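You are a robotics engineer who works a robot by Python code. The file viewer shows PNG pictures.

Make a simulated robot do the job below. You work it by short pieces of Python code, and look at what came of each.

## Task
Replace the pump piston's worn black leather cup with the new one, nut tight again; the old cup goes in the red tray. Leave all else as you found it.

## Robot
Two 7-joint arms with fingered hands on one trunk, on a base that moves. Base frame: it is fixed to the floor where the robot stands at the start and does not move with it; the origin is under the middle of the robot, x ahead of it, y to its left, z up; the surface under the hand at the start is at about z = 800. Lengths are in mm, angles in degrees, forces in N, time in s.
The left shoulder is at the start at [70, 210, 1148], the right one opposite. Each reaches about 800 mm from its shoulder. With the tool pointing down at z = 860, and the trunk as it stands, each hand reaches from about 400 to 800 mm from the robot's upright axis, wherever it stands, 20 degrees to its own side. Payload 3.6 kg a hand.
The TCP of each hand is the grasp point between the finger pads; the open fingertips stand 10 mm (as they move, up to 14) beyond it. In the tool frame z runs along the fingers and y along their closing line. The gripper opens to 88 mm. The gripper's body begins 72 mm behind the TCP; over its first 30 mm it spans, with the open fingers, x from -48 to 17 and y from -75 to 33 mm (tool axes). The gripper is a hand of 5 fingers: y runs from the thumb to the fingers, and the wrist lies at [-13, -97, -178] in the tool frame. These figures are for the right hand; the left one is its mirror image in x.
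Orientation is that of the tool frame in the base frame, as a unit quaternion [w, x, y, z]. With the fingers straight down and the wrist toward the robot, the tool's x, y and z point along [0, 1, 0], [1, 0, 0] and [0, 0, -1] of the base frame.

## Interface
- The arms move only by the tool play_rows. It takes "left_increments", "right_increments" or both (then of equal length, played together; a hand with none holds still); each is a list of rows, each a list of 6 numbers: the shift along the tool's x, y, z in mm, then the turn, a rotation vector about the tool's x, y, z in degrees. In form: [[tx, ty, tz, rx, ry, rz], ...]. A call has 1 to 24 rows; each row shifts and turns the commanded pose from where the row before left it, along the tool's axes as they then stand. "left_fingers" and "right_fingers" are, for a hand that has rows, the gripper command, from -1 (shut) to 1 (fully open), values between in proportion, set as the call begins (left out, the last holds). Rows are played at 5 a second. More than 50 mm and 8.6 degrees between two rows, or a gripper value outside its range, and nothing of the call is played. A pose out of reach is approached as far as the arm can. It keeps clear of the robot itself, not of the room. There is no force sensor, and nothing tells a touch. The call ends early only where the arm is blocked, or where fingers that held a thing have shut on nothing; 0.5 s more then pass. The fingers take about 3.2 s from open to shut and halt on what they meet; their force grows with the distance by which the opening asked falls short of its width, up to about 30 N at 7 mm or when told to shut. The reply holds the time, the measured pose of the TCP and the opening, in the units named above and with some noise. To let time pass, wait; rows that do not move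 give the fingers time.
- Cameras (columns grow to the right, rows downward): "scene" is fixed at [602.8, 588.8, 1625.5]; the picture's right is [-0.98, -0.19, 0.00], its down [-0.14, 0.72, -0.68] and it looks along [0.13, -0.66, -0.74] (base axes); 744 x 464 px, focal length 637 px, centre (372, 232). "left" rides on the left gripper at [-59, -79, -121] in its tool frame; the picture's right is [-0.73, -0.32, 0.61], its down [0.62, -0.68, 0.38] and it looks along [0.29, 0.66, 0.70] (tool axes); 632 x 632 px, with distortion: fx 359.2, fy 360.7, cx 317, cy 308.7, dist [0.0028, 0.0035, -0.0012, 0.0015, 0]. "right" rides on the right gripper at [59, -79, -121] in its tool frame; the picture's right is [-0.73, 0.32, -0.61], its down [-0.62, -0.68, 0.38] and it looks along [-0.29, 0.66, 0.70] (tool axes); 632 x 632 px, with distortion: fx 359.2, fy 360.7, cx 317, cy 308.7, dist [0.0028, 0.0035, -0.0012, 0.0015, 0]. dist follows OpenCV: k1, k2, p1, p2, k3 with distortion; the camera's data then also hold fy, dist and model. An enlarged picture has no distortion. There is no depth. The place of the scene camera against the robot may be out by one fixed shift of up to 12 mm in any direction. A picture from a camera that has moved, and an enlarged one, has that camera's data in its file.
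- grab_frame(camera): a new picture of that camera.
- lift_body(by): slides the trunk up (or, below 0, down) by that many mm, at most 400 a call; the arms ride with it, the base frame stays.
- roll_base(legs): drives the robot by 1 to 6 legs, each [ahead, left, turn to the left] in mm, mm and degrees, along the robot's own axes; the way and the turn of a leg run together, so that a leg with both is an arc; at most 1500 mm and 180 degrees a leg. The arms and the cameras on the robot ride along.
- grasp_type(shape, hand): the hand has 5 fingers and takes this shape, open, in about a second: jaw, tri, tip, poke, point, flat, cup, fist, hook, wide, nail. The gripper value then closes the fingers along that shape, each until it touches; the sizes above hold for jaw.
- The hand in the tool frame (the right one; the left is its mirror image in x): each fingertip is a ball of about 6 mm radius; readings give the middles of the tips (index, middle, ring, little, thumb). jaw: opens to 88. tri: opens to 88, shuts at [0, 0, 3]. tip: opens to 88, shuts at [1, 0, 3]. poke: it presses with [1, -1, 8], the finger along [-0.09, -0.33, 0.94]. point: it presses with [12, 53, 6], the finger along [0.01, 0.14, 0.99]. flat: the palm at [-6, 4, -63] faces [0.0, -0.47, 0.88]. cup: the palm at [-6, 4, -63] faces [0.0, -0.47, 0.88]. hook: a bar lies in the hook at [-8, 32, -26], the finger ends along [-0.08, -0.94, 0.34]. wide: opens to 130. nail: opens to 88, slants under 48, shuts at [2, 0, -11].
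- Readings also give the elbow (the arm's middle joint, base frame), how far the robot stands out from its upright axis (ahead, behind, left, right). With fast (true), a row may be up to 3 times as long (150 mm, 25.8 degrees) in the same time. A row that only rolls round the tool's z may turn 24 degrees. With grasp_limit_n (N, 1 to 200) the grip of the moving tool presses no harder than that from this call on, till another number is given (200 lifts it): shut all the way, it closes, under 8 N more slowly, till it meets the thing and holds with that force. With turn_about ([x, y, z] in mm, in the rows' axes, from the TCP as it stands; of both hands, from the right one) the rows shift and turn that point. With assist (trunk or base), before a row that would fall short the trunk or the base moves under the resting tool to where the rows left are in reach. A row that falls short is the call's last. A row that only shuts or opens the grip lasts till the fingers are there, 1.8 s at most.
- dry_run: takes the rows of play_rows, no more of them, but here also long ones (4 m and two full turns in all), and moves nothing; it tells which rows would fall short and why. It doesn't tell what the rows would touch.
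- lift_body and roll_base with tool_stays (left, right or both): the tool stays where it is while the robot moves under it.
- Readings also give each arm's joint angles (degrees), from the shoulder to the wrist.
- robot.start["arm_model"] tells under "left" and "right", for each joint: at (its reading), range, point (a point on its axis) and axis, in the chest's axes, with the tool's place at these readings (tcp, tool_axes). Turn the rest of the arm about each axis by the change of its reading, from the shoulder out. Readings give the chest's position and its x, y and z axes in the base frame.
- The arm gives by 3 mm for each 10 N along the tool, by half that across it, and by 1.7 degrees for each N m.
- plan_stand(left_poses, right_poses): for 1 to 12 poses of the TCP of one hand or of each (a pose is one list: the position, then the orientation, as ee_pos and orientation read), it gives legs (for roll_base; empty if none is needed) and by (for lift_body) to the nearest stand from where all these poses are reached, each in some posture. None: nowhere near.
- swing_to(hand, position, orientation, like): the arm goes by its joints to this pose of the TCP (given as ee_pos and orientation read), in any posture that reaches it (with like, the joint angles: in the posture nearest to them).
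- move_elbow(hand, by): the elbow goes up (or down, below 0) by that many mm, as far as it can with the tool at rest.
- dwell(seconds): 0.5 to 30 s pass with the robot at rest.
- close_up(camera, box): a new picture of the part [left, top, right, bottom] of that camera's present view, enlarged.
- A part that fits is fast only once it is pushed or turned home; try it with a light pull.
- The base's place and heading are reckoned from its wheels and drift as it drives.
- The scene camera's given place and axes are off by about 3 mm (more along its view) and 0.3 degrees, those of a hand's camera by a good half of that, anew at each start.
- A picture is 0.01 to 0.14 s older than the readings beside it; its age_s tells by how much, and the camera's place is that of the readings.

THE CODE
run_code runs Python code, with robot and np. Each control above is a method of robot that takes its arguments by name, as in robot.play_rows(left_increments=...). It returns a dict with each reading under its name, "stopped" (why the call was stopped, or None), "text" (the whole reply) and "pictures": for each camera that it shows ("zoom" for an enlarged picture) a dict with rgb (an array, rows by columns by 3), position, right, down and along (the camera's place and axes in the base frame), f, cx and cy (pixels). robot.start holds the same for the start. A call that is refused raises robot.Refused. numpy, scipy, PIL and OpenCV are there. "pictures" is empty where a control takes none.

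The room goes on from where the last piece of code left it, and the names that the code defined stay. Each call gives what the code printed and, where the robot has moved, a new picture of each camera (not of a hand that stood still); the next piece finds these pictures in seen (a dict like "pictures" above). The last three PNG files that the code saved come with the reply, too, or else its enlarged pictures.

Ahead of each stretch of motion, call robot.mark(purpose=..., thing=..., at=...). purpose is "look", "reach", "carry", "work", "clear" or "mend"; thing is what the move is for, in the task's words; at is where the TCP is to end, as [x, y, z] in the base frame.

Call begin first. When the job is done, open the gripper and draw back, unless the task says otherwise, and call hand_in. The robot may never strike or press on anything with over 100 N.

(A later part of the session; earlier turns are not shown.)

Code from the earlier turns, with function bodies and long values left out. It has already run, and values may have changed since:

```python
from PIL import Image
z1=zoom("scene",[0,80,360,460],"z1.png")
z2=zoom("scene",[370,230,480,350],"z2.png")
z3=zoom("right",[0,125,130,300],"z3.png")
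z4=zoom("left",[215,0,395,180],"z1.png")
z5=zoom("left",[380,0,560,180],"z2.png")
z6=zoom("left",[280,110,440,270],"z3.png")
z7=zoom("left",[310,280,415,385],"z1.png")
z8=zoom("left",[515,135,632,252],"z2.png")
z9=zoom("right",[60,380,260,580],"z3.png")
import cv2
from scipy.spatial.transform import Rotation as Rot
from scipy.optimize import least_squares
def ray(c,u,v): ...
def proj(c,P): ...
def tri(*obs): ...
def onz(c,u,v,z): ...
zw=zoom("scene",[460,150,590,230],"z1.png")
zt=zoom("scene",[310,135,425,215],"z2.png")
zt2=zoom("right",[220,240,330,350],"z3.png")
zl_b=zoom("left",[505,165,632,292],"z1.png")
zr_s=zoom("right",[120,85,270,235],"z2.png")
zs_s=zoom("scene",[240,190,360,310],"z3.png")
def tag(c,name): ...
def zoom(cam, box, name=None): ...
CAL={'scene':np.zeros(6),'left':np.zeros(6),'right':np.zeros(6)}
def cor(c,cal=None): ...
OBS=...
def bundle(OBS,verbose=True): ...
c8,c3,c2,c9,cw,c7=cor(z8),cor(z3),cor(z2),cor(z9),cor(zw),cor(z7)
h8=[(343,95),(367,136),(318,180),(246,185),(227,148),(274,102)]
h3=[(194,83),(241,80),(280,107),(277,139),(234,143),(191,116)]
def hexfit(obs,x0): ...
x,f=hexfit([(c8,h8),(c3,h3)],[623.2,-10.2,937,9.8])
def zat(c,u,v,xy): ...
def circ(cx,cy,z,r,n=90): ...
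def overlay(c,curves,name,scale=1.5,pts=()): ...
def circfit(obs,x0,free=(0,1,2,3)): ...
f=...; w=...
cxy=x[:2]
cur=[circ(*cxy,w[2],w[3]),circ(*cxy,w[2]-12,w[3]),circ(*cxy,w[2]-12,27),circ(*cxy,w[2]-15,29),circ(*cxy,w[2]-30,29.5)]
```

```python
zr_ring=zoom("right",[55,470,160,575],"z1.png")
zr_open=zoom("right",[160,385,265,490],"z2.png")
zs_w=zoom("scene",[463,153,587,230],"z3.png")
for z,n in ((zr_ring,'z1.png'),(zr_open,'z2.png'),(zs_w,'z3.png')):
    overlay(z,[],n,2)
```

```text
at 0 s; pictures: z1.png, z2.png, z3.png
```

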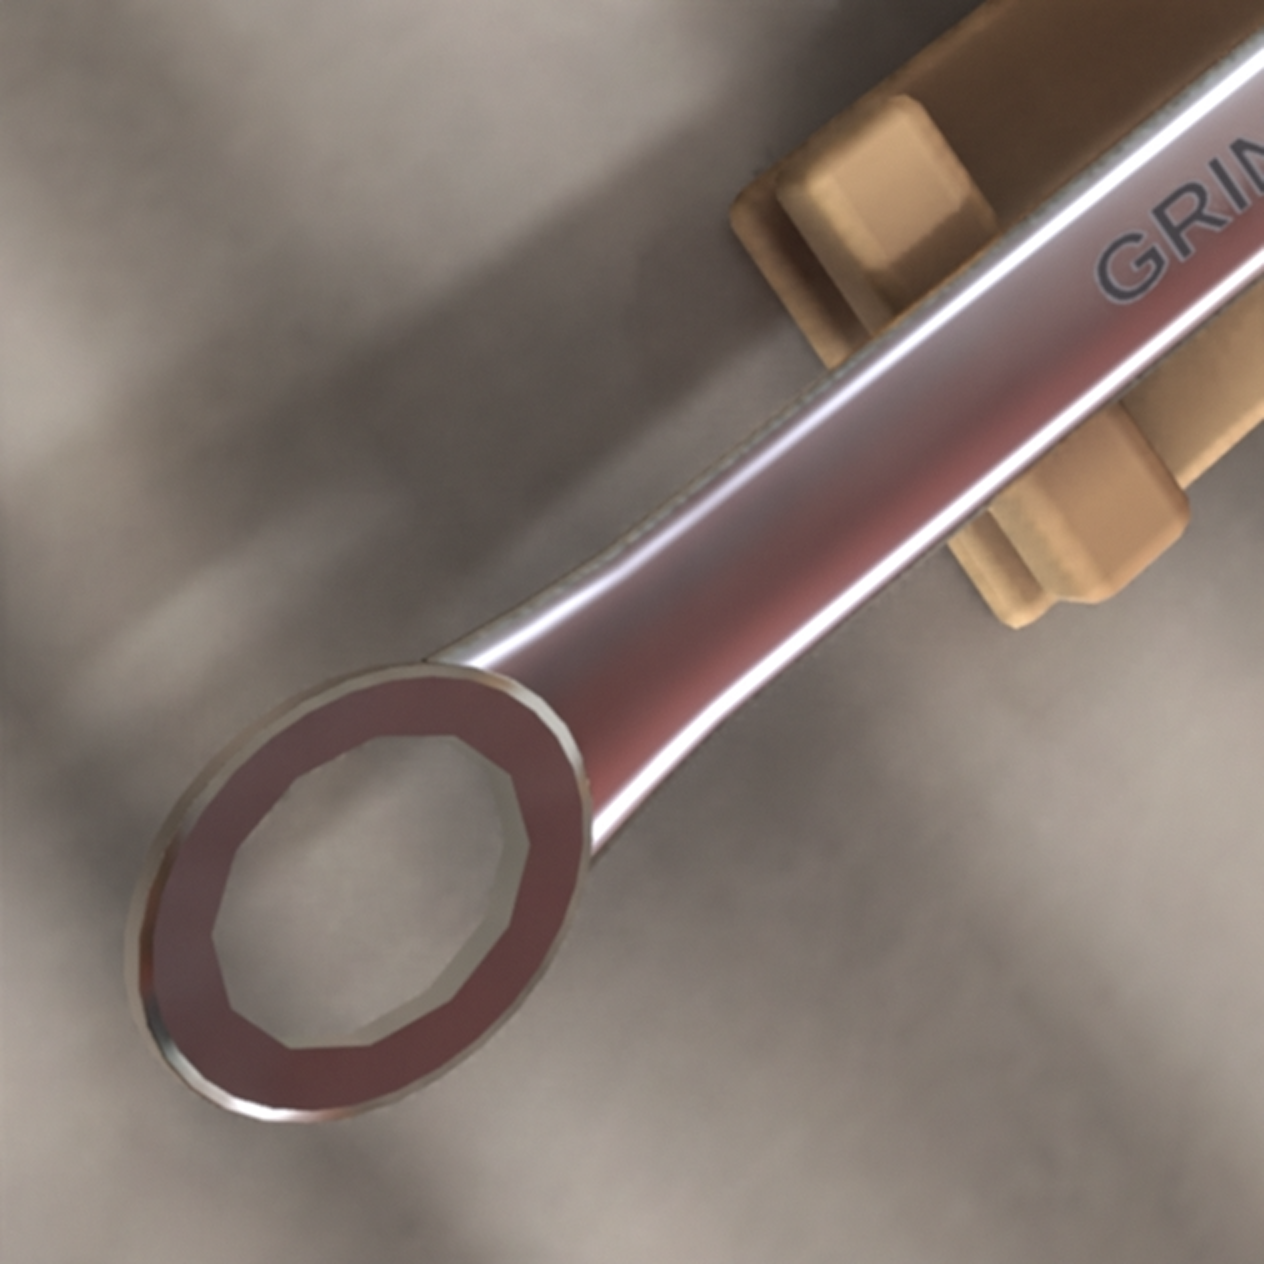

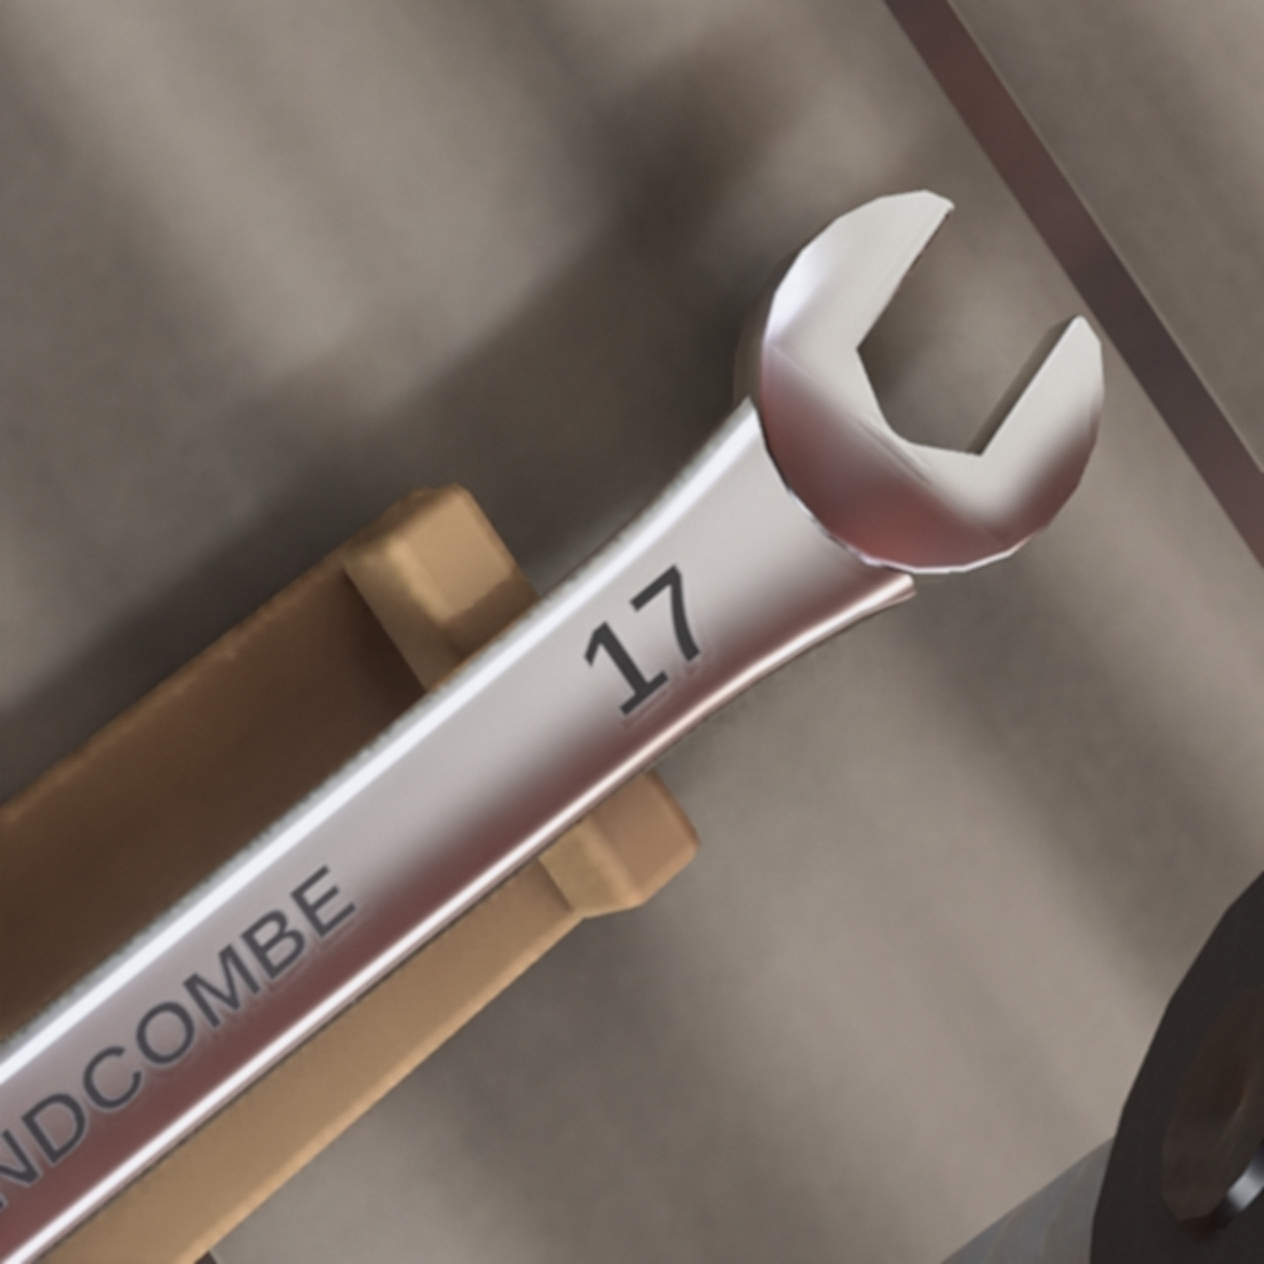

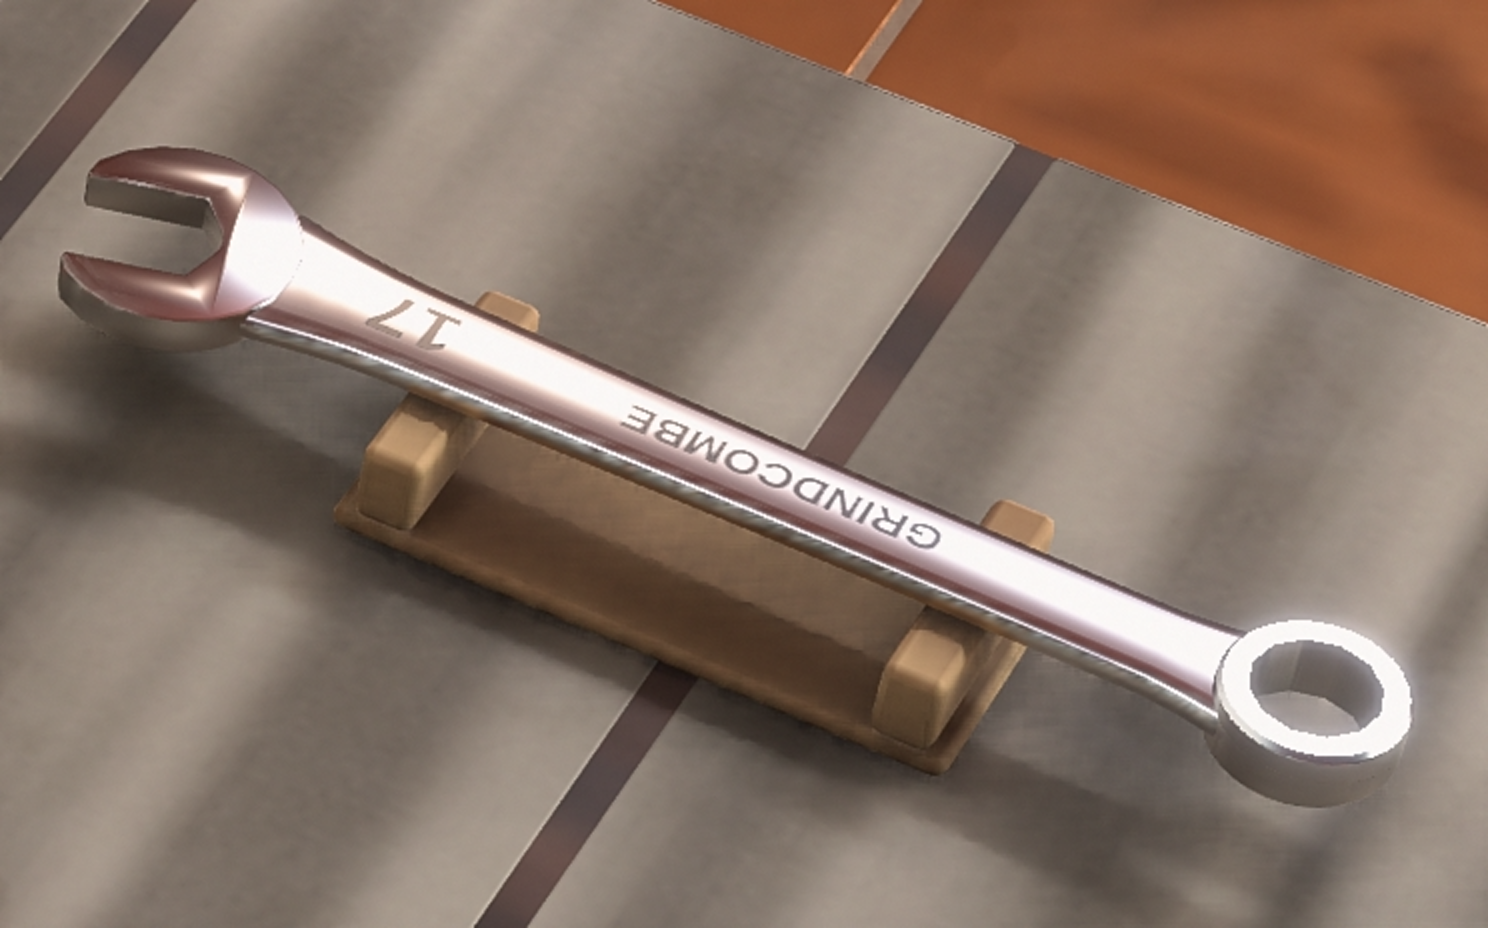

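```python
def S(c,u,v,s=2): return (c,(u+.5)/s-.5,(v+.5)/s-.5)
OBS['ring0']=[S(zr_ring,371,890),S(zs_w,1314,688)]
OBS['jtL']=[S(zr_open,953,206),S(zs_w,66,253)]
OBS['jtR']=[S(zr_open,1079,317),S(zs_w,89,173)]
OBS['jbL']=[S(zr_open,857,347),S(zs_w,184,276)]
OBS['jbR']=[S(zr_open,982,456),S(zs_w,208,197)]
OBS['n7']=[S(zr_open,677,567),S(zs_w,366,327)]
PT=bundle(OBS)
co,cr=cor(zr_open),cor(zr_ring)
zt_=np.mean([PT[k][2] for k in ('jtL','jtR','jbL','jbR')])
J={k:onz(*S(co,*uv),zt_) for k,uv in dict(tL=(953,206),tR=(1079,317),bL=(857,347),bR=(982,456),th=(897,434)).items()}
print(J)
print('gap',np.linalg.norm(J['tL']-J['tR']),np.linalg.norm(J['bL']-J['bR']),'depth',np.linalg.norm(J['tL']-J['bL']))
jd=(J['tL']+J['tR']-J['bL']-J['bR']);print('jaw dir',np.degrees(np.arctan2(jd[1],jd[0])))
zs=zt_-4
e1=[onz(*S(co,*p),zs) for p in [(430,692),(5,1042)]]+[onz(*S(cr,*p),zs) for p in [(1258,25),(835,370)]]
e2=[onz(*S(co,*p),zs) for p in [(645,775),(45,1258)]]+[onz(*S(cr,*p),zs) for p in [(1260,285),(948,543)]]
print(np.array(e1),np.array(e2))
for e in (e1,e2):
    d=e[0]-e[-1];print(np.degrees(np.arctan2(d[1],d[0])))
cs=cor(zs_w)
print('rest corner',tri(S(cr,730,215),S(cs,940,775)))
print('post tops',tri(S(cr,900,170),S(cs,930,655)),tri(S(cr,1115,500),S(cs,1020,520)),tri(S(co,460,550),S(cs,410,440)),tri(S(co,648,840),S(cs,508,308)))
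```

```text
scene [ 8.01  1.82  1.69 -0.22  0.01 -0.31] [3.18 3.01 4.22 0.16 0.15 0.12]
left [-1.32 -0.72 -1.25  0.18  0.03  0.  ] [1.14 1.11 1.49 0.11 0.12 0.12]
right [-0.7   0.92  1.99 -0.02 -0.04 -0.1 ] [1.16 1.14 1.54 0.11 0.12 0.11]
stud [623.49 -10.27 937.98] [1.96 1.19 2.42] [[0.0, 0.6], [-0.9, -0.2], [0.6, -0.1]]
bFR [631.19 -65.43 814.16] [2.12 1.37 3.26] [[0.3, -0.4], [0.2, 0.3]]
bNR [579.08 -44.16 813.7 ] [1.9  1.31 3.19] [[-0.1, 0.0], [-0.1, -0.1]]
bNL [615.56  44.51 812.52] [2.05 1.36 3.3 ] [[-0.0, 0.5], [-0.2, -0.4]]
bFL [668.09  23.45 812.14] [2.31 1.37 3.3 ] [[0.0, -0.1], [0.0, 0.1]]
sC [823.81 -36.78 860.56] [3.12 1.4  3.03] [[0.0, 0.1], [-0.0, -0.0], [-0.0, -0.1]]
sTL [855.52   3.18 885.23] [3.28 1.38 2.91] [[-0.1, 0.0], [-0.0, 0.1], [0.0, -0.1]]
sTR [818.71 -87.22 885.47] [3.07 1.46 2.88] [[0.0, -0.5], [0.2, -0.1], [0.1, 0.7]]
sBR [791.97 -76.54 836.69] [2.96 1.46 3.17] [[0.6, -0.1], [-0.5, -0.2], [-0.5, -0.1]]
sBL [828.62  14.06 836.09] [3.17 1.39 3.2 ] [[-0.1, -0.3], [-0.1, 0.1], [0.0, 0.1]]
ring0 [ 395.61 -242.05  828.09] [1.45 1.87 3.24] [[0.2, -0.2], [0.2, 0.1]]
jtL [ 582.1  -303.89  825.03] [2.   2.29 3.33] [[-0.2, 0.1], [-0.1, -0.1]]
jtR [ 580.05 -322.24  825.46] [2.   2.4  3.36] [[0.8, -0.4], [0.4, 0.5]]
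jbL [ 563.85 -302.11  825.09] [1.92 2.27 3.33] [[-0.3, 0.1], [-0.1, -0.1]]
jbR [ 561.51 -319.46  826.2 ] [1.92 2.38 3.36] [[0.6, -0.3], [0.3, 0.3]]
n7 [ 535.8  -296.94  824.41] [1.81 2.23 3.33] [[-1.1, 0.6], [-0.7, -0.6]]
{'tL': array([ 581.97, -303.79,  825.45]), 'tR': array([ 579.88, -322.12,  825.45]), 'bL': array([ 563.76, -302.03,  825.45]), 'bR': array([ 561.68, -319.65,  825.45]), 'th': array([ 558.64, -310.32,  825.45])}
gap 18.45102080382716 17.735852277858662 depth 18.294233585538922
jaw dir -6.624608180406281
[[ 515.06 -282.73  821.45]
 [ 472.54 -265.85  821.45]
 [ 472.07 -265.15  821.45]
 [ 436.38 -250.79  821.45]] [[ 519.04 -305.46  821.45]
 [ 460.04 -278.88  821.45]
 [ 455.5  -277.26  821.45]
 [ 429.85 -266.16  821.45]]
-22.096410071510686
-23.77507514287454
rest corner (array([ 444.16, -239.77,  802.38]), [0.04, 0.04])
post tops (array([ 449.8 , -246.1 ,  820.72]), [0.6, 0.6]) (array([ 437.08, -275.8 ,  822.21]), [0.4, 0.4]) (array([ 527.44, -278.35,  819.7 ]), [0.42, 0.42]) (array([ 514.23, -308.96,  821.09]), [0.09, 0.09])
at 0 s; pictures: none, as the robot has not moved
```

```python
R0=np.array([[0,1,0],[1,0,0],[0,0,-1]],float)
def Rz(a): return Rot.from_euler('z',a,degrees=True).as_matrix()
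def RY(yaw): return Rz(yaw)@R0
def q2R(q): return Rot.from_quat([q[1],q[2],q[3],q[0]]).as_matrix()
def R2q(R):
    q=Rot.from_matrix(R).as_quat();return [q[3],q[0],q[1],q[2]]
def yawof(R): return np.degrees(np.arctan2(R[1,1],R[0,1]))
def u2(a): return np.array([np.cos(np.radians(a)),np.sin(np.radians(a)),0])
LAST=robot.start
def meas(h,r=None):
    r=LAST if r is None else r
    return np.array(r[h+'_ee_pos'],float),q2R(r[h+'_orientation'])
CMD={h:meas(h) for h in ('left','right')}
def rows_of(p0,poses):
    rows=[];p,R=p0
    for q,Q in poses:
        rows.append([float(v) for v in np.r_[R.T@(np.array(q)-p),np.degrees(Rot.from_matrix(R.T@Q).as_rotvec())]]);p,R=np.array(q,float),Q
    return rows
def dry(h,poses):
    r=robot.dry_run(**{h+'_increments':rows_of(CMD[h],poses)});return r['text']
c7=cor(z7)
print('new cup hole',onz(c7,294.5,291.5,817))
print(circfit([(c7,[(211,315),(320,197),(383,270),(275,388),(240,237),(350,355)])],[640,260,817,25],free=(0,1,3)))
ct,ct2=cor(zt),cor(zt2)
for a,b in [((326,392),(100,97)),((106,222),(388,72)),((408,42),(564,486)),((631,190),(285,573))]:
    print('tray',tri((ct,*a),(ct2,*b)))
N=np.array([623.4,-10.3,937])
for h,ys in (('right',range(0,200,15)),('right',range(0,-120,-15)),('left',range(0,-200,-15)),('left',range(0,120,15))):
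    print(h,list(ys));print(dry(h,[(N,RY(y)) for y in ys]))
```

```text
new cup hole [713.43 278.51 817.  ]
(array([713.33, 278.36, 817.  ,  25.98]), array([-0.14,  0.25, -0.34,  0.07, -0.03,  0.19]))
tray (array([ 764.55, -190.21,  827.39]), [0.85, 0.85])
tray (array([ 847.97, -251.22,  826.45]), [0.24, 0.24])
tray (array([ 771.19, -361.6 ,  822.43]), [0.41, 0.41])
tray (array([ 686.2 , -300.05,  824.58]), [0.74, 0.74])
right [0, 15, 30, 45, 60, 75, 90, 105, 120, 135, 150, 165, 180, 195]
right hand would fall short: row 1, 2, 3, 4, 5, 6, 7, 8, 9, 10, 11, 12, 13, 14 (row 1: joint 1, 2 at its end (1 is at the shoulder); short by 128.0 mm and 0.0 degrees; no clear posture reaches the last pose from here; it does with the base 200.0 mm ahead and 0.0 to the left and the trunk moved by 150.0; with assist the robot looks for a place from which the rows are in reach)
right fingertips at the last pose, as now bent (base frame): [[577.0, -27.0, 936.0], [572.0, -14.0, 935.0], [569.0, 0.0, 938.0], [567.0, 13.0, 954.0], [671.0, 3.0, 937.0]]
right [0, -15, -30, -45, -60, -75, -90, -105]
right hand would fall short: row 1, 2, 3, 4, 5, 6, 7, 8 (row 1: joint 1, 2 at its end (1 is at the shoulder); short by 128.0 mm and 0.0 degrees; no clear posture reaches the last pose from here; it does with the base 200.0 mm ahead and 0.0 to the left; it does with the tool turned by [15.0, -26.0, 0.0] degrees about the base axes; with assist the robot looks for a place from which the rows are in reach)
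right fingertips at the last pose, as now bent (base frame): [[615.0, -58.0, 936.0], [601.0, -56.0, 935.0], [588.0, -52.0, 938.0], [576.0, -47.0, 954.0], [636.0, 39.0, 937.0]]
left [0, -15, -30, -45, -60, -75, -90, -105, -120, -135, -150, -165, -180, -195]
left hand would fall short: row 1, 2, 3, 4, 5, 6, 7, 8, 9, 10, 11, 12, 13, 14 (row 1: joint 1, 2 at its end (1 is at the shoulder); short by 147.0 mm and 0.0 degrees; no clear posture reaches the last pose from here; it does with the base 200.0 mm ahead and 0.0 to the left and the trunk moved by 150.0; with assist the robot looks for a place from which the rows are in reach)
left fingertips at the last pose, as now bent (base frame): [[577.0, 7.0, 936.0], [572.0, -6.0, 935.0], [568.0, -19.0, 938.0], [567.0, -33.0, 954.0], [671.0, -23.0, 938.0]]
left [0, 15, 30, 45, 60, 75, 90, 105]
left hand would fall short: row 1, 2, 3, 4, 5, 6, 7, 8 (row 1: joint 1, 2 at its end (1 is at the shoulder); short by 147.0 mm and 0.0 degrees; no clear posture reaches the last pose from here; it does with the base 141.0 mm ahead and -141.0 to the left; it does with the tool turned by [-15.0, -26.0, 0.0] degrees about the base axes; with assist the robot looks for a place from which the rows are in reach)
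left fingertips at the last pose, as now bent (base frame): [[615.0, 38.0, 936.0], [601.0, 36.0, 935.0], [587.0, 32.0, 938.0], [575.0, 27.0, 954.0], [636.0, -59.0, 938.0]]
at 0 s; pictures: scene
```

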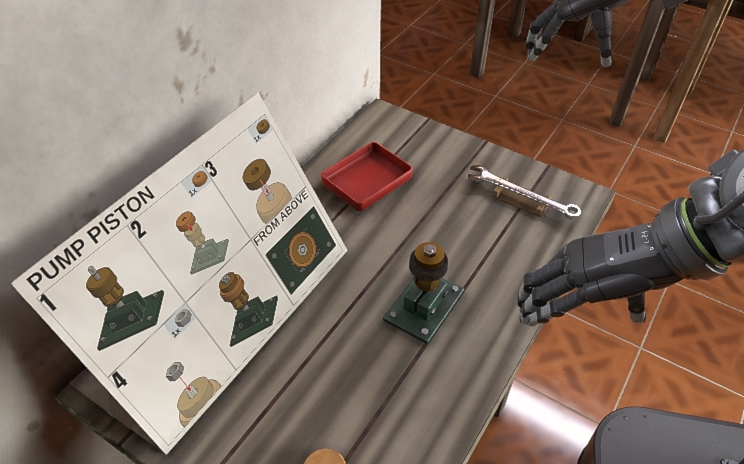

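```python
AM=robot.start['arm_model']
def rod(a,t):
    K=np.array([[0,-a[2],a[1]],[a[2],0,-a[0]],[-a[1],a[0],0]]);return np.eye(3)+np.sin(t)*K+(1-np.cos(t))*K@K
AMn={h:dict(at=np.array(AM[h]['at']),rng=np.array(AM[h]['range']),pt=np.array(AM[h]['point']),ax=np.array(AM[h]['axis'])/np.linalg.norm(AM[h]['axis'],axis=1)[:,None],tcp=np.array(AM[h]['tcp']),R=np.array(AM[h]['tool_axes']).T) for h in AM}
def fk(h,q):
    m=AMn[h];R=np.eye(3);t=np.zeros(3);P=[];A=[]
    for i in range(7):
        P.append(R@m['pt'][i]+t);A.append(R@m['ax'][i])
        Ri=rod(m['ax'][i],np.radians(q[i]-m['at'][i]));ti=m['pt'][i]-Ri@m['pt'][i]
        t=R@ti+t;R=R@Ri
    return R@m['tcp']+t,R@m['R'],np.array(P),np.array(A)
def margin(h,q):
    r=AMn[h]['rng'];return np.minimum(q-r[:,0],r[:,1]-q)
def ik(h,p,R,q0,it=80,center=0.0):
    q=np.array(q0,float);r=AMn[h]['rng'];mid=r.mean(1);half=(r[:,1]-r[:,0])/2
    for k in range(it):
        p1,R1,P,A=fk(h,q)
        e=np.r_[(p-p1)/300,Rot.from_matrix(R@R1.T).as_rotvec()]
        if np.linalg.norm(e)<1e-4 and (center==0 or k>it*.7):break
        Jm=np.vstack([np.cross(A,p1-P).T/300,A.T])
        Jp=Jm.T@np.linalg.inv(Jm@Jm.T+1e-3*np.eye(6))
        dq=Jp@e
        if center and k<it*.7:
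            dq+=(np.eye(7)-Jp@Jm)@(-center*((q-mid)/half)**5)
        dq=np.degrees(dq);dq*=min(1,15/max(1e-9,np.abs(dq).max()))
        q=np.clip(q+dq,r[:,0],r[:,1])
    p1,R1,P,A=fk(h,q)
    return q,np.linalg.norm(p-p1)+np.degrees(np.linalg.norm(Rot.from_matrix(R@R1.T).as_rotvec())),P
rng=np.random.default_rng(0)
def sols(h,p,R,chest,n=10):
    out=[]
    for k in range(n):
        r=AMn[h]['rng'];q0=AMn[h]['at'] if k==0 else rng.uniform(r[:,0]*.8,r[:,1]*.8)
        q,e,P=ik(h,np.array(p)-chest,R,q0,center=0.5,it=60)
        if e<1 and not any(np.abs(q-o[0]).max()<25 for o in out): out.append((q,margin(h,q).min(),P[3]+chest))
    return sorted(out,key=lambda o:-o[1])
ch=np.array([2.9,-.4,1147.6])
import time
t0=time.time()
for y in (-60,-30,0,30,60,90,120,150):
    print('yaw',y)
    for q,m,e in sols('right',N,RY(y),ch)[:3]: print('   ',np.round(q),round(m),np.round(e))
print(time.time()-t0)
```

```text
yaw -60
yaw -30
    [ 103.    3. -118.   71.   74.  -74.  103.] 7 [ 373. -200. 1206.]
yaw 0
    [  95.   16. -104.   80.   61.  -65.   75.] 16 [ 373. -266. 1170.]
yaw 30
    [ 85.  22. -88.  80.  66. -57.  33.] 24 [ 365. -299. 1123.]
yaw 60
    [ 82.  21. -83.  68.  92. -55. -16.] 26 [ 365. -293. 1113.]
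    [ 102.   17. -120.   68.  -52.   36.  154.] 18 [ 367. -276. 1199.]
yaw 90
    [ 87.  11. -91.  44. -58.  68. 116.] 13 [ 377. -242. 1131.]
    [ 83.  11. -81.  44. 112. -72. -62.] 9 [ 376. -241. 1117.]
yaw 120
yaw 150
1.046217441558838
at 0 s; pictures: none, as the robot has not moved
```

```python
SP={k:cor(tag(dict(v),k)) for k,v in robot.start['pictures'].items()}
for n,c,u,v in [('far right',SP['scene'],380,98),('near right',SP['scene'],614,190),('front',SP['scene'],470,460),('far left',SP['scene'],56,397),('near left',SP['left'],308,435),('front',SP['left'],630,381),('sign BL',SP['left'],313,260),('sign BR',SP['left'],556,137)]:
    print(n,onz(c,u,v,800))
print('sign TL',tri((SP['left'],217,111),(SP['scene'],12,283)),'TR',tri((SP['right'],350,81),(SP['scene'],260,92)))
print('legs',onz(SP['left'],497,445,0),onz(SP['scene'],497,415,0))
def sweep(h,rel,q0,y0,step=10,mmin=4):
    q,e,P=ik(h,rel,RY(y0),q0,center=.5,it=80)
    if e>1: return None
    out=[]
    for s in (-step,step):
        qq=q.copy();y=y0
        while abs(y-y0)<200:
            q2,e,P=ik(h,rel,RY(y+s),qq,center=.3,it=25)
            if e>1 or margin(h,q2).min()<mmin or np.abs(q2-qq).max()>40:break
            qq=q2;y+=s
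        out.append(y)
    return out,q
qA=np.array([85,22,-88,80,66,-57,33.])
t0=time.time()
for dz in (-110,-210,-310,-410):
    print('dz',dz)
    for dx in (420,470,520,570,620):
        print('  dx',dx,[ (dy,(sweep('right',np.array([dx,dy,dz],float),qA,30) or [None])[0]) for dy in (-150,-75,0,75)])
print(time.time()-t0)
```

```text
far right [ 790.88 -537.06  800.  ]
near right [ 311.6  -339.84  800.  ]
front [530.06 225.1  800.  ]
far left [1111.55  245.74  800.  ]
near left [627.84 439.66 800.  ]
front [473.82  70.64 800.  ]
sign BL [927.55 297.74 800.  ]
sign BR [770.06 -95.94 800.  ]
sign TL (array([1065.61,  236.91, 1063.51]), [0.95, 0.95]) TR (array([ 903.54, -152.76, 1066.23]), [0.43, 0.43])
legs [651.95 323.15   0.  ] [ 405.55 -266.92    0.  ]
dz -110
  dx 420 [(-150, [-60, 110]), (-75, [-60, 120]), (0, [-50, 130]), (75, [-30, 130])]
  dx 470 [(-150, [-40, 100]), (-75, [-50, 110]), (0, [-40, 120]), (75, [-30, 120])]
  dx 520 [(-150, [-40, 90]), (-75, [-40, 100]), (0, [-40, 110]), (75, [-30, 110])]
  dx 570 [(-150, [-40, 90]), (-75, [-40, 90]), (0, [-30, 100]), (75, [-20, 100])]
  dx 620 [(-150, [-40, 80]), (-75, [-30, 80]), (0, [-30, 80]), (75, [-20, 80])]
dz -210
  dx 420 [(-150, [0, 130]), (-75, [-90, 140]), (0, [-70, 140]), (75, [-40, 140])]
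  dx 470 [(-150, [-70, 120]), (-75, [-70, 120]), (0, [-50, 130]), (75, [-30, 130])]
  dx 520 [(-150, [-50, 110]), (-75, [-50, 110]), (0, [-40, 120]), (75, [-30, 120])]
  dx 570 [(-150, [-50, 100]), (-75, [-40, 100]), (0, [-40, 110]), (75, [-30, 100])]
  dx 620 [(-150, [-50, 90]), (-75, [-40, 90]), (0, [-30, 90]), (75, [-20, 90])]
dz -310
  dx 420 [(-150, [10, 140]), (-75, [10, 150]), (0, [-10, 150]), (75, [-10, 150])]
  dx 470 [(-150, [-10, 130]), (-75, [-10, 130]), (0, [-30, 140]), (75, [-20, 130])]
  dx 520 [(-150, [-20, 120]), (-75, [-40, 120]), (0, [-30, 120]), (75, [-20, 120])]
  dx 570 [(-150, [-40, 100]), (-75, [-40, 110]), (0, [-30, 110]), (75, [-20, 110])]
  dx 620 [(-150, [-50, 90]), (-75, [-40, 90]), (0, [-30, 90]), (75, [-30, 80])]
dz -410
  dx 420 [(-150, [0, 150]), (-75, [10, 160]), (0, [20, 150]), (75, [20, 150])]
  dx 470 [(-150, [-10, 130]), (-75, [0, 140]), (0, [10, 140]), (75, [10, 130])]
  dx 520 [(-150, [-20, 120]), (-75, [-10, 120]), (0, [-10, 120]), (75, [-10, 120])]
  dx 570 [(-150, [-40, 100]), (-75, [-30, 110]), (0, [-30, 100]), (75, [-20, 90])]
  dx 620 [(-150, [-50, 80]), (-75, [-50, 80]), (0, [-40, 70]), (75, [-10, 60])]
6.4160685539245605
at 0 s; pictures: none, as the robot has not moved
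```

```python
WJ=np.array([567.6,-311.4,822.0]); WDIR=-22.0
TRAY=np.array([767,-276,830.]); NEW=np.array([713.4,278.4,810.])
def P7(p,y): return [float(v) for v in list(p)+R2q(RY(y))]
def wr_at(yaw,s=105): return np.r_[N[:2],933]-s*u2(yaw-90)
rp=[P7(WJ-105*u2(WDIR),68),P7(wr_at(52),52),P7(wr_at(112),112),P7(TRAY,-20),P7(NEW,40),P7([623,-10,910],20)]
lp=[P7(N,y) for y in (-140,-90,-40,0,30)]
print(robot.plan_stand(left_poses=lp,right_poses=rp)['text'])
print(robot.plan_stand(left_poses=[P7(N,y) for y in (-113,-53,7)],right_poses=rp)['text'])
print(robot.plan_stand(left_poses=[P7(N,y) for y in (-113,-53,7)]+[P7(NEW,0)],right_poses=rp[:4]+rp[5:])['text'])
qL=qA.copy()
def rel(p,st): return Rz(-st[2])@(np.array(p)-[st[0],st[1],st[3]])
def report(st):
    print('stand',st,'edge dist',round(416-(.927*st[0]-.375*st[1])))
    for n,h,p,y in [('wrench','right',WJ-105*u2(WDIR),68),('w-8','right',wr_at(-8),-8),('w52','right',wr_at(52),52),('w112','right',wr_at(112),112),('tray','right',TRAY,0),('new','right',NEW,50),('cup','right',[623,-10,910],30),('newL','left',NEW,-30)]:
        q,e,P=ik(h,rel(p,st),RY(y-st[2]),qA,center=.5)
        print('  ',n,round(e),np.round(q),round(margin(h,q).min()),np.round(P[3]))
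    for h,y0 in (('left',-45),('right',45)):
        s=sweep(h,rel(N,st),qA,y0,step=5);print('   nut',h,np.array(s[0])+st[2],np.round(rel(N,st)))
for st in [(180,150,-22,1148),(160,80,-10,1148),(130,30,0,1148),(160,100,0,1148)]: report(st)
```

```text
legs: [[225.0, 150.0, 0.0], [0.0, 0.0, -15.0]]
by: -100.0
legs: [[225.0, 75.0, 0.0]]
by: -200.0
legs: [[150.0, 0.0, 0.0]]
by: 0.0
stand (180, 150, -22, 1148) edge dist 305
   wrench 0 [ 53.  70. -71.  98. 112. -62. -75.] 19 [ 179. -488.  -71.]
   w-8 0 [ 107.    0. -112.  104.   62.  -67.  101.] 14 [ 364. -184.   80.]
   w52 0 [ 85.  31. -93. 124.  69. -54.  25.] 20 [ 345. -342.  -24.]
   w112 0 [ 90.  37. -97. 103. 124. -71. -75.] 10 [ 331. -371.   -3.]
   tray 0 [ 67.  24. -69.  49.  67. -48.   1.] 33 [ 341. -308. -102.]
   new 75 [ 64. -23. -86.  39.  66. -46.  -4.] 0 [ 312.  -64. -116.]
   cup 0 [ 82.  32. -92. 111.  61. -55.  35.] 26 [ 341. -347.  -40.]
   newL 0 [ 39.  79. -66. 119.  40. -43.  50.] 25 [130. 506. -59.]
   nut left [-152   38] [ 471.   17. -211.]
   nut right [-72 108] [ 471.   17. -211.]
stand (160, 80, -10, 1148) edge dist 298
   wrench 0 [ 36.  83. -61. 114. 109. -48. -65.] 30 [ 115. -512.  -41.]
   w-8 0 [ 110.   -0. -116.  102.   66.  -69.  109.] 12 [ 360. -182.   92.]
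   w52 0 [ 88.  31. -96. 126.  61. -56.  42.] 18 [ 346. -342.  -11.]
   w112 0 [ 86.  43. -92. 111. 118. -66. -62.] 15 [ 311. -399.  -17.]
   tray 0 [ 65.  40. -74.  70.  58. -49.  25.] 32 [ 300. -387.  -99.]
   new 94 [ 66. -23. -84.  28.  66. -43.  -1.] 0 [ 317.  -64. -105.]
   cup 0 [ 84.  35. -95. 116.  54. -58.  51.] 23 [ 334. -362.  -28.]
   newL 0 [ 47.  67. -68. 105.  56. -43.  24.] 38 [181. 483. -88.]
   nut left [-140   45] [ 472.   -8. -211.]
   nut right [-65 120] [ 472.   -8. -211.]
stand (130, 30, 0, 1148) edge dist 307
   wrench 0 [ 36.  91. -67. 121. 108. -36. -57.] 23 [  88. -518.   -9.]
   w-8 0 [ 109.    2. -118.   97.   69.  -70.  110.] 11 [ 362. -195.   90.]
   w52 0 [ 89.  32. -97. 124.  58. -57.  49.] 20 [ 342. -350.   -6.]
   w112 0 [ 84.  47. -89. 113. 114. -64. -54.] 17 [ 295. -417.  -24.]
   tray 0 [ 63.  49. -74.  77.  54. -50.  36.] 31 [ 271. -423.  -92.]
   new 188 [ 71. -23. -76.   2.  74. -39. -17.] 0 [326. -64. -82.]
   cup 0 [ 86.  38. -97. 115.  52. -60.  58.] 21 [ 327. -376.  -21.]
   newL 0 [ 56.  52. -69.  86.  69. -45.   2.] 36 [ 247.  435. -109.]
   nut left [-125   40] [ 493.  -40. -211.]
   nut right [-60 125] [ 493.  -40. -211.]
stand (160, 100, 0, 1148) edge dist 305
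   wrench 0 [ 52. 100. -87. 116. 125. -40. -81.] 28 [  49. -517.   17.]
   w-8 0 [ 113.   14. -121.  114.   64.  -71.  115.] 10 [ 353. -260.  105.]
   w52 0 [ 85.  48. -94. 136.  58. -58.  44.] 8 [ 293. -419.  -19.]
   w112 0 [ 83.  62. -89. 120. 116. -67. -61.] 14 [ 237. -467.  -19.]
   tray 0 [ 59.  58. -69.  79.  60. -47.  27.] 34 [ 231. -457.  -87.]
   new 0 [ 66.  -6. -83.  57.  55. -49.  17.] 17 [ 344. -148. -120.]
   cup 0 [ 81.  53. -92. 125.  52. -60.  52.] 19 [ 272. -438.  -34.]
   newL 0 [ 57.  50. -74.  97.  55. -48.  22.] 33 [ 256.  426. -114.]
   nut left [-130   30] [ 463. -110. -211.]
   nut right [-80 125] [ 463. -110. -211.]
at 0 s; pictures: scene
```

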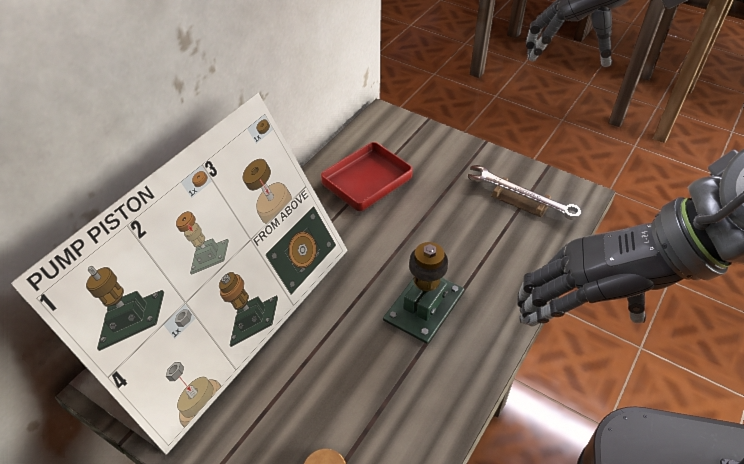

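```python
robot.mark(purpose="reach",thing="wrench",at=[470,-272,822])
LAST=robot.roll_base(legs=[[155,55,0]])
print(LAST['text'])
CMD={h:meas(h) for h in ('left','right')}
```

```text
t: 2.0
left_ee_pos: [627.1, 262.2, 1131.9]
left_orientation: [-0.002, 0.706, 0.708, -0.002]
left_width: 87.7
left_shape: jaw
left_fingertips: [[-5.3, 49.3, 2.5], [8.5, 50.0, 2.8], [22.9, 49.5, -0.2], [36.2, 47.7, -16.0], [0.3, -50.0, 0.4]]
left_joint angles: [-18.4, 133.4, 37.1, 121.8, 98.1, -56.6, 61.8]
left_elbow: [319.3, 478.4, 1350.0]
right_ee_pos: [632.0, -169.5, 1128.0]
right_orientation: [-0.001, 0.706, 0.708, -0.001]
right_width: 87.7
right_shape: jaw
right_fingertips: [[5.8, 49.3, 2.1], [-9.3, 50.2, 3.1], [-23.6, 50.8, -0.1], [-35.5, 47.7, -15.8], [-0.2, -50.5, 1.1]]
right_joint angles: [-13.1, 136.1, 27.7, 121.0, 101.5, -49.9, 57.3]
right_elbow: [308.4, -357.4, 1364.3]
trunk travel left (down, up): [-683.0, 257.0]
robot x, y, heading: [156.5, 55.8, 0.0]
stands out: [539.0, 267.0, 499.0, 490.0]
chest position: [161.9, 55.3, 1148.0]
chest axes: [[1.0, 0.0024, -0.0033], [-0.0024, 1.0, -0.0004], [0.0033, 0.0004, 1.0]]
at 2 s; pictures: scene, right, left
```

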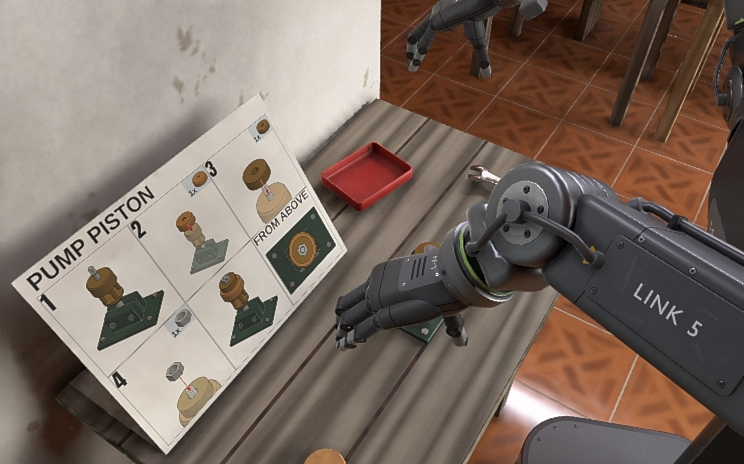

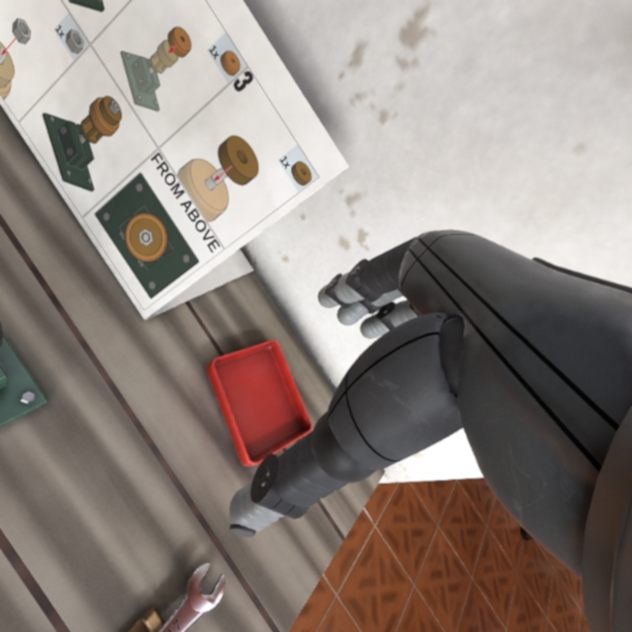

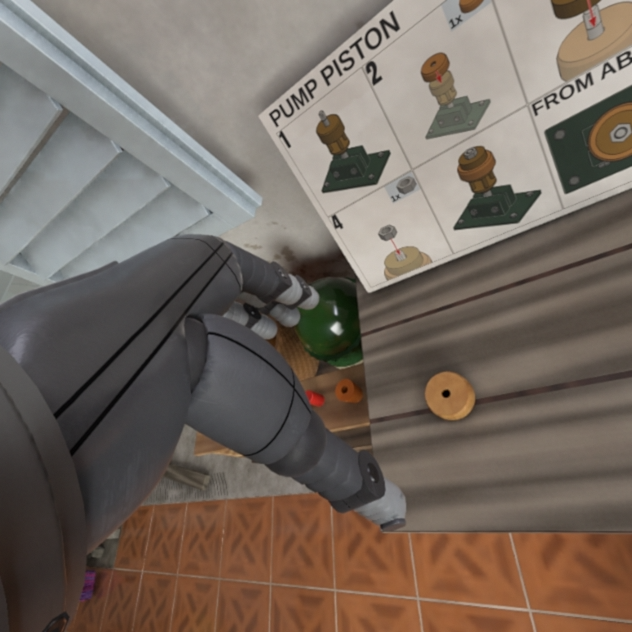

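```python
EPOCH=1
def grab(cam):
    p=robot.grab_frame(camera=cam)['pictures'][cam];p['name']=cam;p['ep']=EPOCH;return p
def zoom(cam, box, name=None,scale=1):
    r=robot.close_up(camera=cam, box=[int(round(b)) for b in box])
    p=r["pictures"]["zoom"]; p['name']=cam; p['ep']=EPOCH
    p['read']={k:v for k,v in r.items() if k not in('pictures',)}
    if name: overlay(p,[],name,scale)
    return p
def zat3(cam,P,w=105,name=None,scale=1):
    g=grab(cam);u,v=proj(cor(g),P)[0];H,W=g['rgb'].shape[:2]
    hw=w/2*(W/632);hh=w/2*(H/632)
    u=np.clip(u,hw,W-hw);v=np.clip(v,hh,H-hh)
    return zoom(cam,[u-hw,v-hh,u+hw,v+hh],name,scale)
a1=zat3('right',PT['sC'],150,'z1.png')
a2=zat3('left',PT['sC'],150,'z2.png')
a3=zat3('right',WJ,105)
a4=zat3('right',PT['bFR'],105)
a5=zat3('left',NEW,105)
Image.fromarray(np.hstack([a3['rgb'],a4['rgb'],a5['rgb']])).save('z3.png')
print(a1['read'].keys())
```

```text
dict_keys(['stopped', 'text', '4.21 times; it has an f, cx and cy of its own'])
at 2 s; pictures: z1.png, z2.png, z3.png
```

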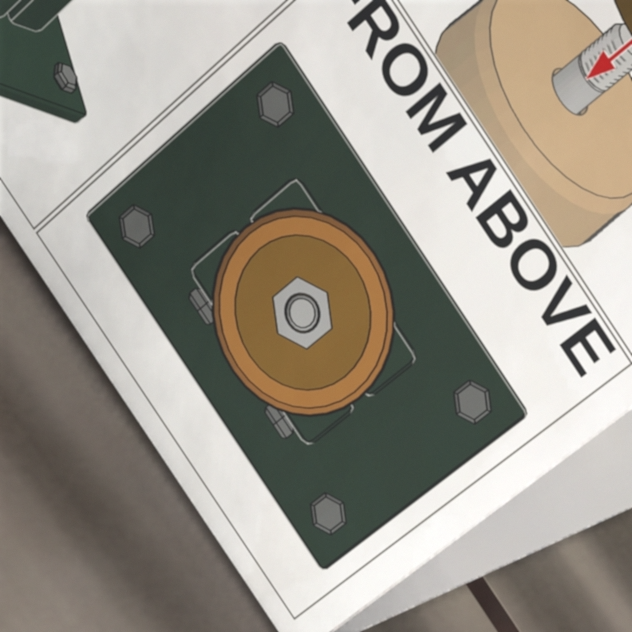

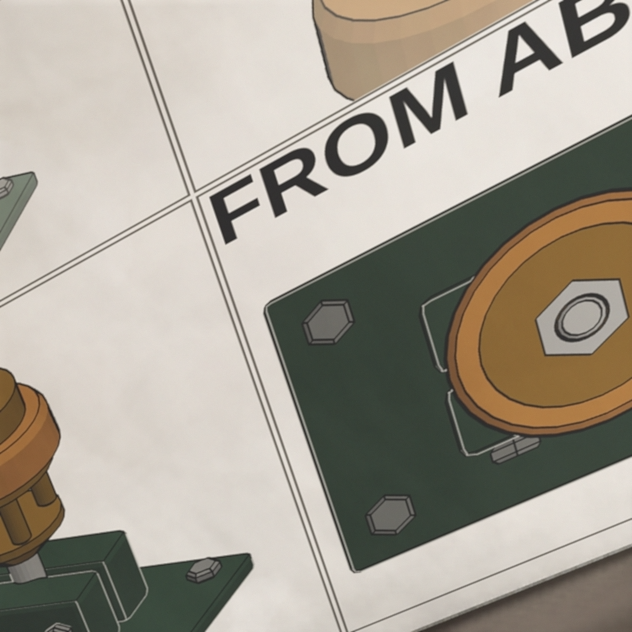

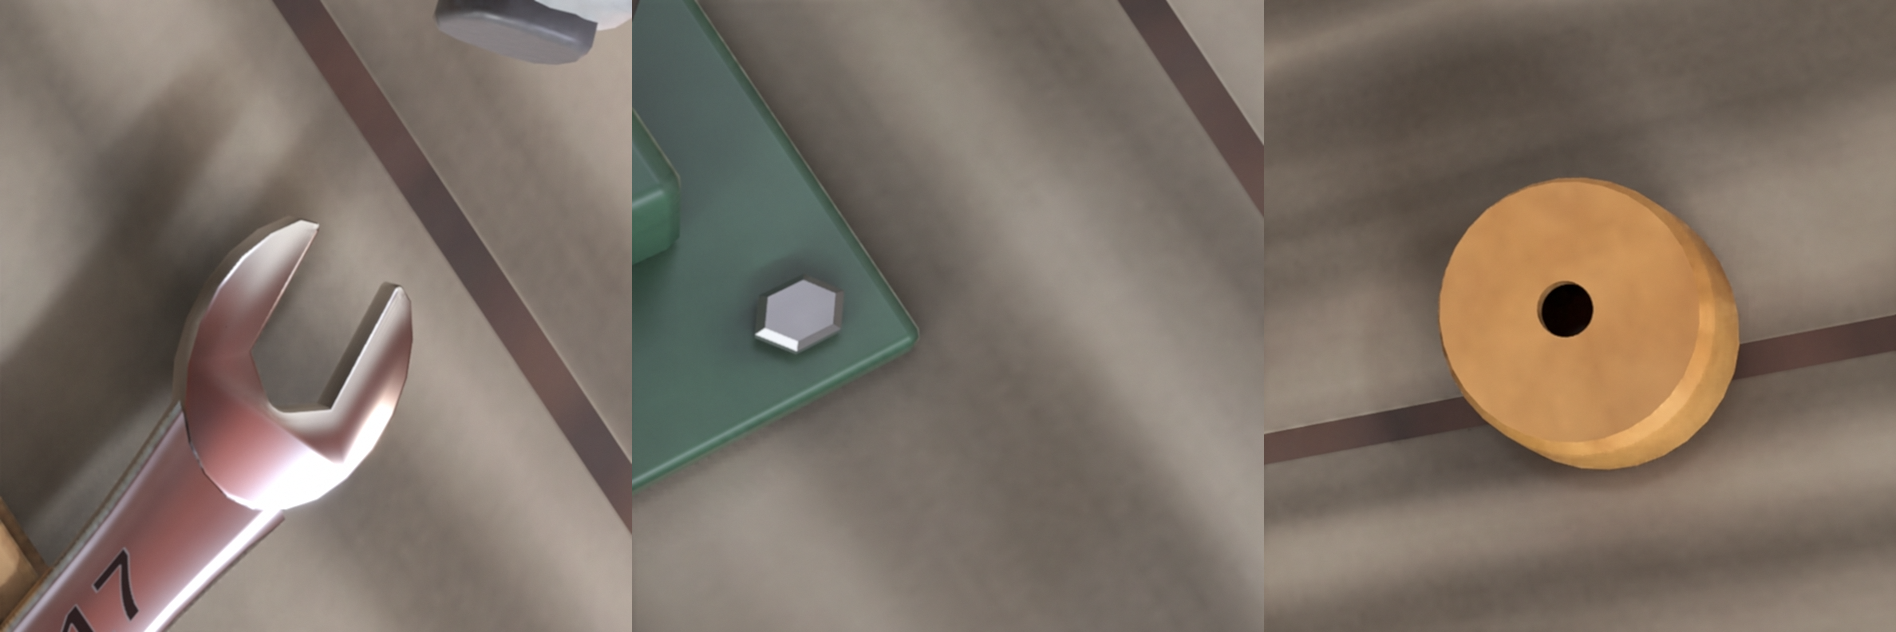

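```python
OBS['sC']+=[(a1,302,313),(a2,582,318)]
OBS['sTL']+=[(a1,275,104),(a2,329,322)]
OBS['sTR']+=[(a1,473,402)]
OBS['sBR']+=[(a1,328,513)]
OBS['sBL']+=[(a1,137,226),(a2,391,515)]
OBS['jtL']+=[(a3,319,225)];OBS['jtR']+=[(a3,396,286)];OBS['jbL']+=[(a3,250,350)];OBS['jbR']+=[(a3,331,409)];OBS['n7']+=[(a3,127,551)]
OBS['bFR']+=[(a4,801-632,310)]
OBS['new']=[(z7,294.5,291.5),(a5,1565-1264,309)]
CAL['drift']=np.zeros(6)
PIV=np.array([623,-10,900.])
def cor(c,cal=None):
    cal=CAL if cal is None else cal
    d=cal[c['name']]
    R=np.stack([c['right'],c['down'],c['along']],1)
    U,_,Vt=np.linalg.svd(R);R=U@Vt
    R2=R@Rot.from_rotvec(np.radians(d[3:])).as_matrix()
    p=np.array(c['position'])+R@d[:3]
    if c['name']=='scene' or c.get('ep',0)==0:
        D=Rot.from_rotvec(np.radians(cal['drift'][3:])).as_matrix()
        p=D@(p-PIV)+PIV+cal['drift'][:3];R2=D@R2
    o=dict(c); o['position']=p
    o['right'],o['down'],o['along']=R2.T
    return o
def bundle(OBS,verbose=True):
    names=list(OBS); cams=['scene','left','right','drift']
    x0=np.concatenate([CAL[c] for c in cams]+[tri(*[(cor(c),u,v) for c,u,v in OBS[n]])[0] for n in names])
    sig={'scene':[7,7,7,.3,.3,.3],'left':[1.3,1.3,2,.14,.14,.14],'right':[1.3,1.3,2,.14,.14,.14],'drift':[5,5,.2,.02,.02,.5]}
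    def res(x):
        cal={c:x[6*i:6*i+6] for i,c in enumerate(cams)}
        r=[cal[c]/np.array(sig[c]) for c in cams];cache={}
        for j,n in enumerate(names):
            P=x[24+3*j:27+3*j]
            for c,u,v in OBS[n]:
                if id(c) not in cache: cache[id(c)]=cor(c,cal)
                cc=cache[id(c)]; dist=np.linalg.norm(P-cc['position'])
                s=np.hypot(1.0,0.25*c['f']/dist*(c['name']!='scene'))
                r.append((proj(cc,P)[0]-[u,v])/s)
        return np.concatenate(r)
    s=least_squares(res,x0)
    cov=np.linalg.inv(s.jac.T@s.jac); sd=np.sqrt(np.diag(cov))
    for i,c in enumerate(cams): 
        CAL[c]=s.x[6*i:6*i+6]
        if verbose: print(c,CAL[c],sd[6*i:6*i+6])
    PT={n:s.x[24+3*j:27+3*j] for j,n in enumerate(names)}
    if verbose:
        for j,n in enumerate(names): print(n,PT[n],sd[24+3*j:27+3*j],[np.round(proj(cor(c),PT[n])[0]-[u,v],1).tolist() for c,u,v in OBS[n]])
    return PT
PT=bundle(OBS)
G=WJ-100*u2(WDIR)
print(dry('right',[(G+[0,0,70],RY(68)),(G,RY(68)),(G+[0,0,130],RY(68)),(wr_at(112,130),RY(112)),(wr_at(112,100),RY(112)),(wr_at(150,100),RY(150)),(wr_at(52,100),RY(52)),(wr_at(-8,100),RY(-8))]))
print(dry('left',[([600,230,1000],RY(-30)),([620,200,960],RY(-50)),([623,-10,925],RY(-50))]))
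```

```text
scene [14.74  4.51  5.26 -0.08 -0.32 -0.26] [2.96 2.77 3.98 0.15 0.14 0.12]
left [-1.18  0.03 -0.48  0.34 -0.04  0.27] [1.12 1.1  1.45 0.1  0.11 0.11]
right [ 0.25  0.5   1.54 -0.01 -0.13 -0.29] [1.15 1.13 1.49 0.09 0.12 0.1 ]
drift [-0.57  1.84  0.04  0.01 -0.01  0.  ] [0.96 0.42 0.18 0.02 0.02 0.04]
stud [622.22  -7.91 937.73] [1.35 1.16 2.32] [[-1.9, 1.1], [0.0, -1.8], [-1.2, 0.3]]
bFR [630.57 -63.26 812.31] [1.46 1.37 3.08] [[-0.4, 0.9], [1.3, 0.1], [-0.1, -2.5]]
bNR [578.03 -42.34 813.64] [1.36 1.36 3.01] [[0.2, -0.2], [0.2, 0.2]]
bNL [613.91  47.7  814.57] [1.44 1.23 3.04] [[-0.0, -0.6], [0.3, 0.5]]
bFL [666.25  26.45 813.79] [1.58 1.25 3.04] [[-0.0, -1.0], [0.4, 0.9]]
sC [821.36 -34.47 861.68] [2.15 1.32 2.77] [[-0.2, -0.7], [-0.6, -0.4], [0.6, -0.6], [1.6, 0.0], [-0.1, 1.6]]
sTL [852.46   5.31 886.65] [2.28 1.25 2.64] [[-0.2, -0.2], [-0.5, -0.5], [1.2, -1.3], [2.1, 0.2], [-0.8, 2.2]]
sTR [816.63 -84.87 885.98] [2.13 1.44 2.66] [[-0.9, -1.3], [-0.6, 0.7], [0.2, 0.7], [0.2, 0.2]]
sBR [790.08 -74.13 837.18] [2.04 1.43 2.92] [[0.2, -0.9], [-1.5, -0.0], [-0.3, 0.4], [0.8, 0.1]]
sBL [826.16  16.09 837.42] [2.19 1.26 2.92] [[0.2, -0.8], [0.2, -0.6], [0.5, -0.8], [1.3, -0.4], [-0.1, 2.7]]
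ring0 [ 395.04 -241.69  825.44] [1.56 2.07 3.03] [[1.8, -1.7], [2.3, 0.9]]
jtL [ 582.42 -302.65  823.77] [1.46 2.39 3.06] [[-1.1, -0.6], [-1.6, -0.3], [0.2, 2.0]]
jtR [ 580.14 -320.67  824.42] [1.47 2.49 3.07] [[-1.7, -1.3], [-0.2, 0.6], [2.1, 1.3]]
jbL [ 563.89 -300.82  823.89] [1.44 2.37 3.05] [[-1.9, -0.2], [-0.6, -0.3], [1.1, 0.6]]
jbR [ 561.74 -318.33  824.79] [1.45 2.47 3.07] [[-1.0, -0.8], [-0.6, 0.3], [0.9, 1.2]]
n7 [ 535.79 -296.31  822.81] [1.41 2.34 3.05] [[-1.1, 1.9], [-0.8, -1.4], [-0.9, -1.0]]
new [713.91 280.08 817.51] [1.87 1.77 3.29] [[1.4, -1.9], [-1.3, 1.7]]
every row is in reach
right fingertips at the last pose, as now bent (base frame): [[686.0, 87.0, 933.0], [685.0, 73.0, 932.0], [683.0, 59.0, 935.0], [679.0, 47.0, 951.0], [587.0, 96.0, 934.0]]
left hand would fall short: row 3 (row 3: joint 1, 2 at its end (1 is at the shoulder); short by 92.0 mm and 0.0 degrees; another posture of the arm reaches the last pose; with assist the robot looks for a place from which the rows are in reach)
left fingertips at the last pose, as now bent (base frame): [[649.0, -51.0, 924.0], [661.0, -42.0, 923.0], [671.0, -33.0, 926.0], [680.0, -23.0, 942.0], [590.0, 29.0, 925.0]]
at 2 s; pictures: scene
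```

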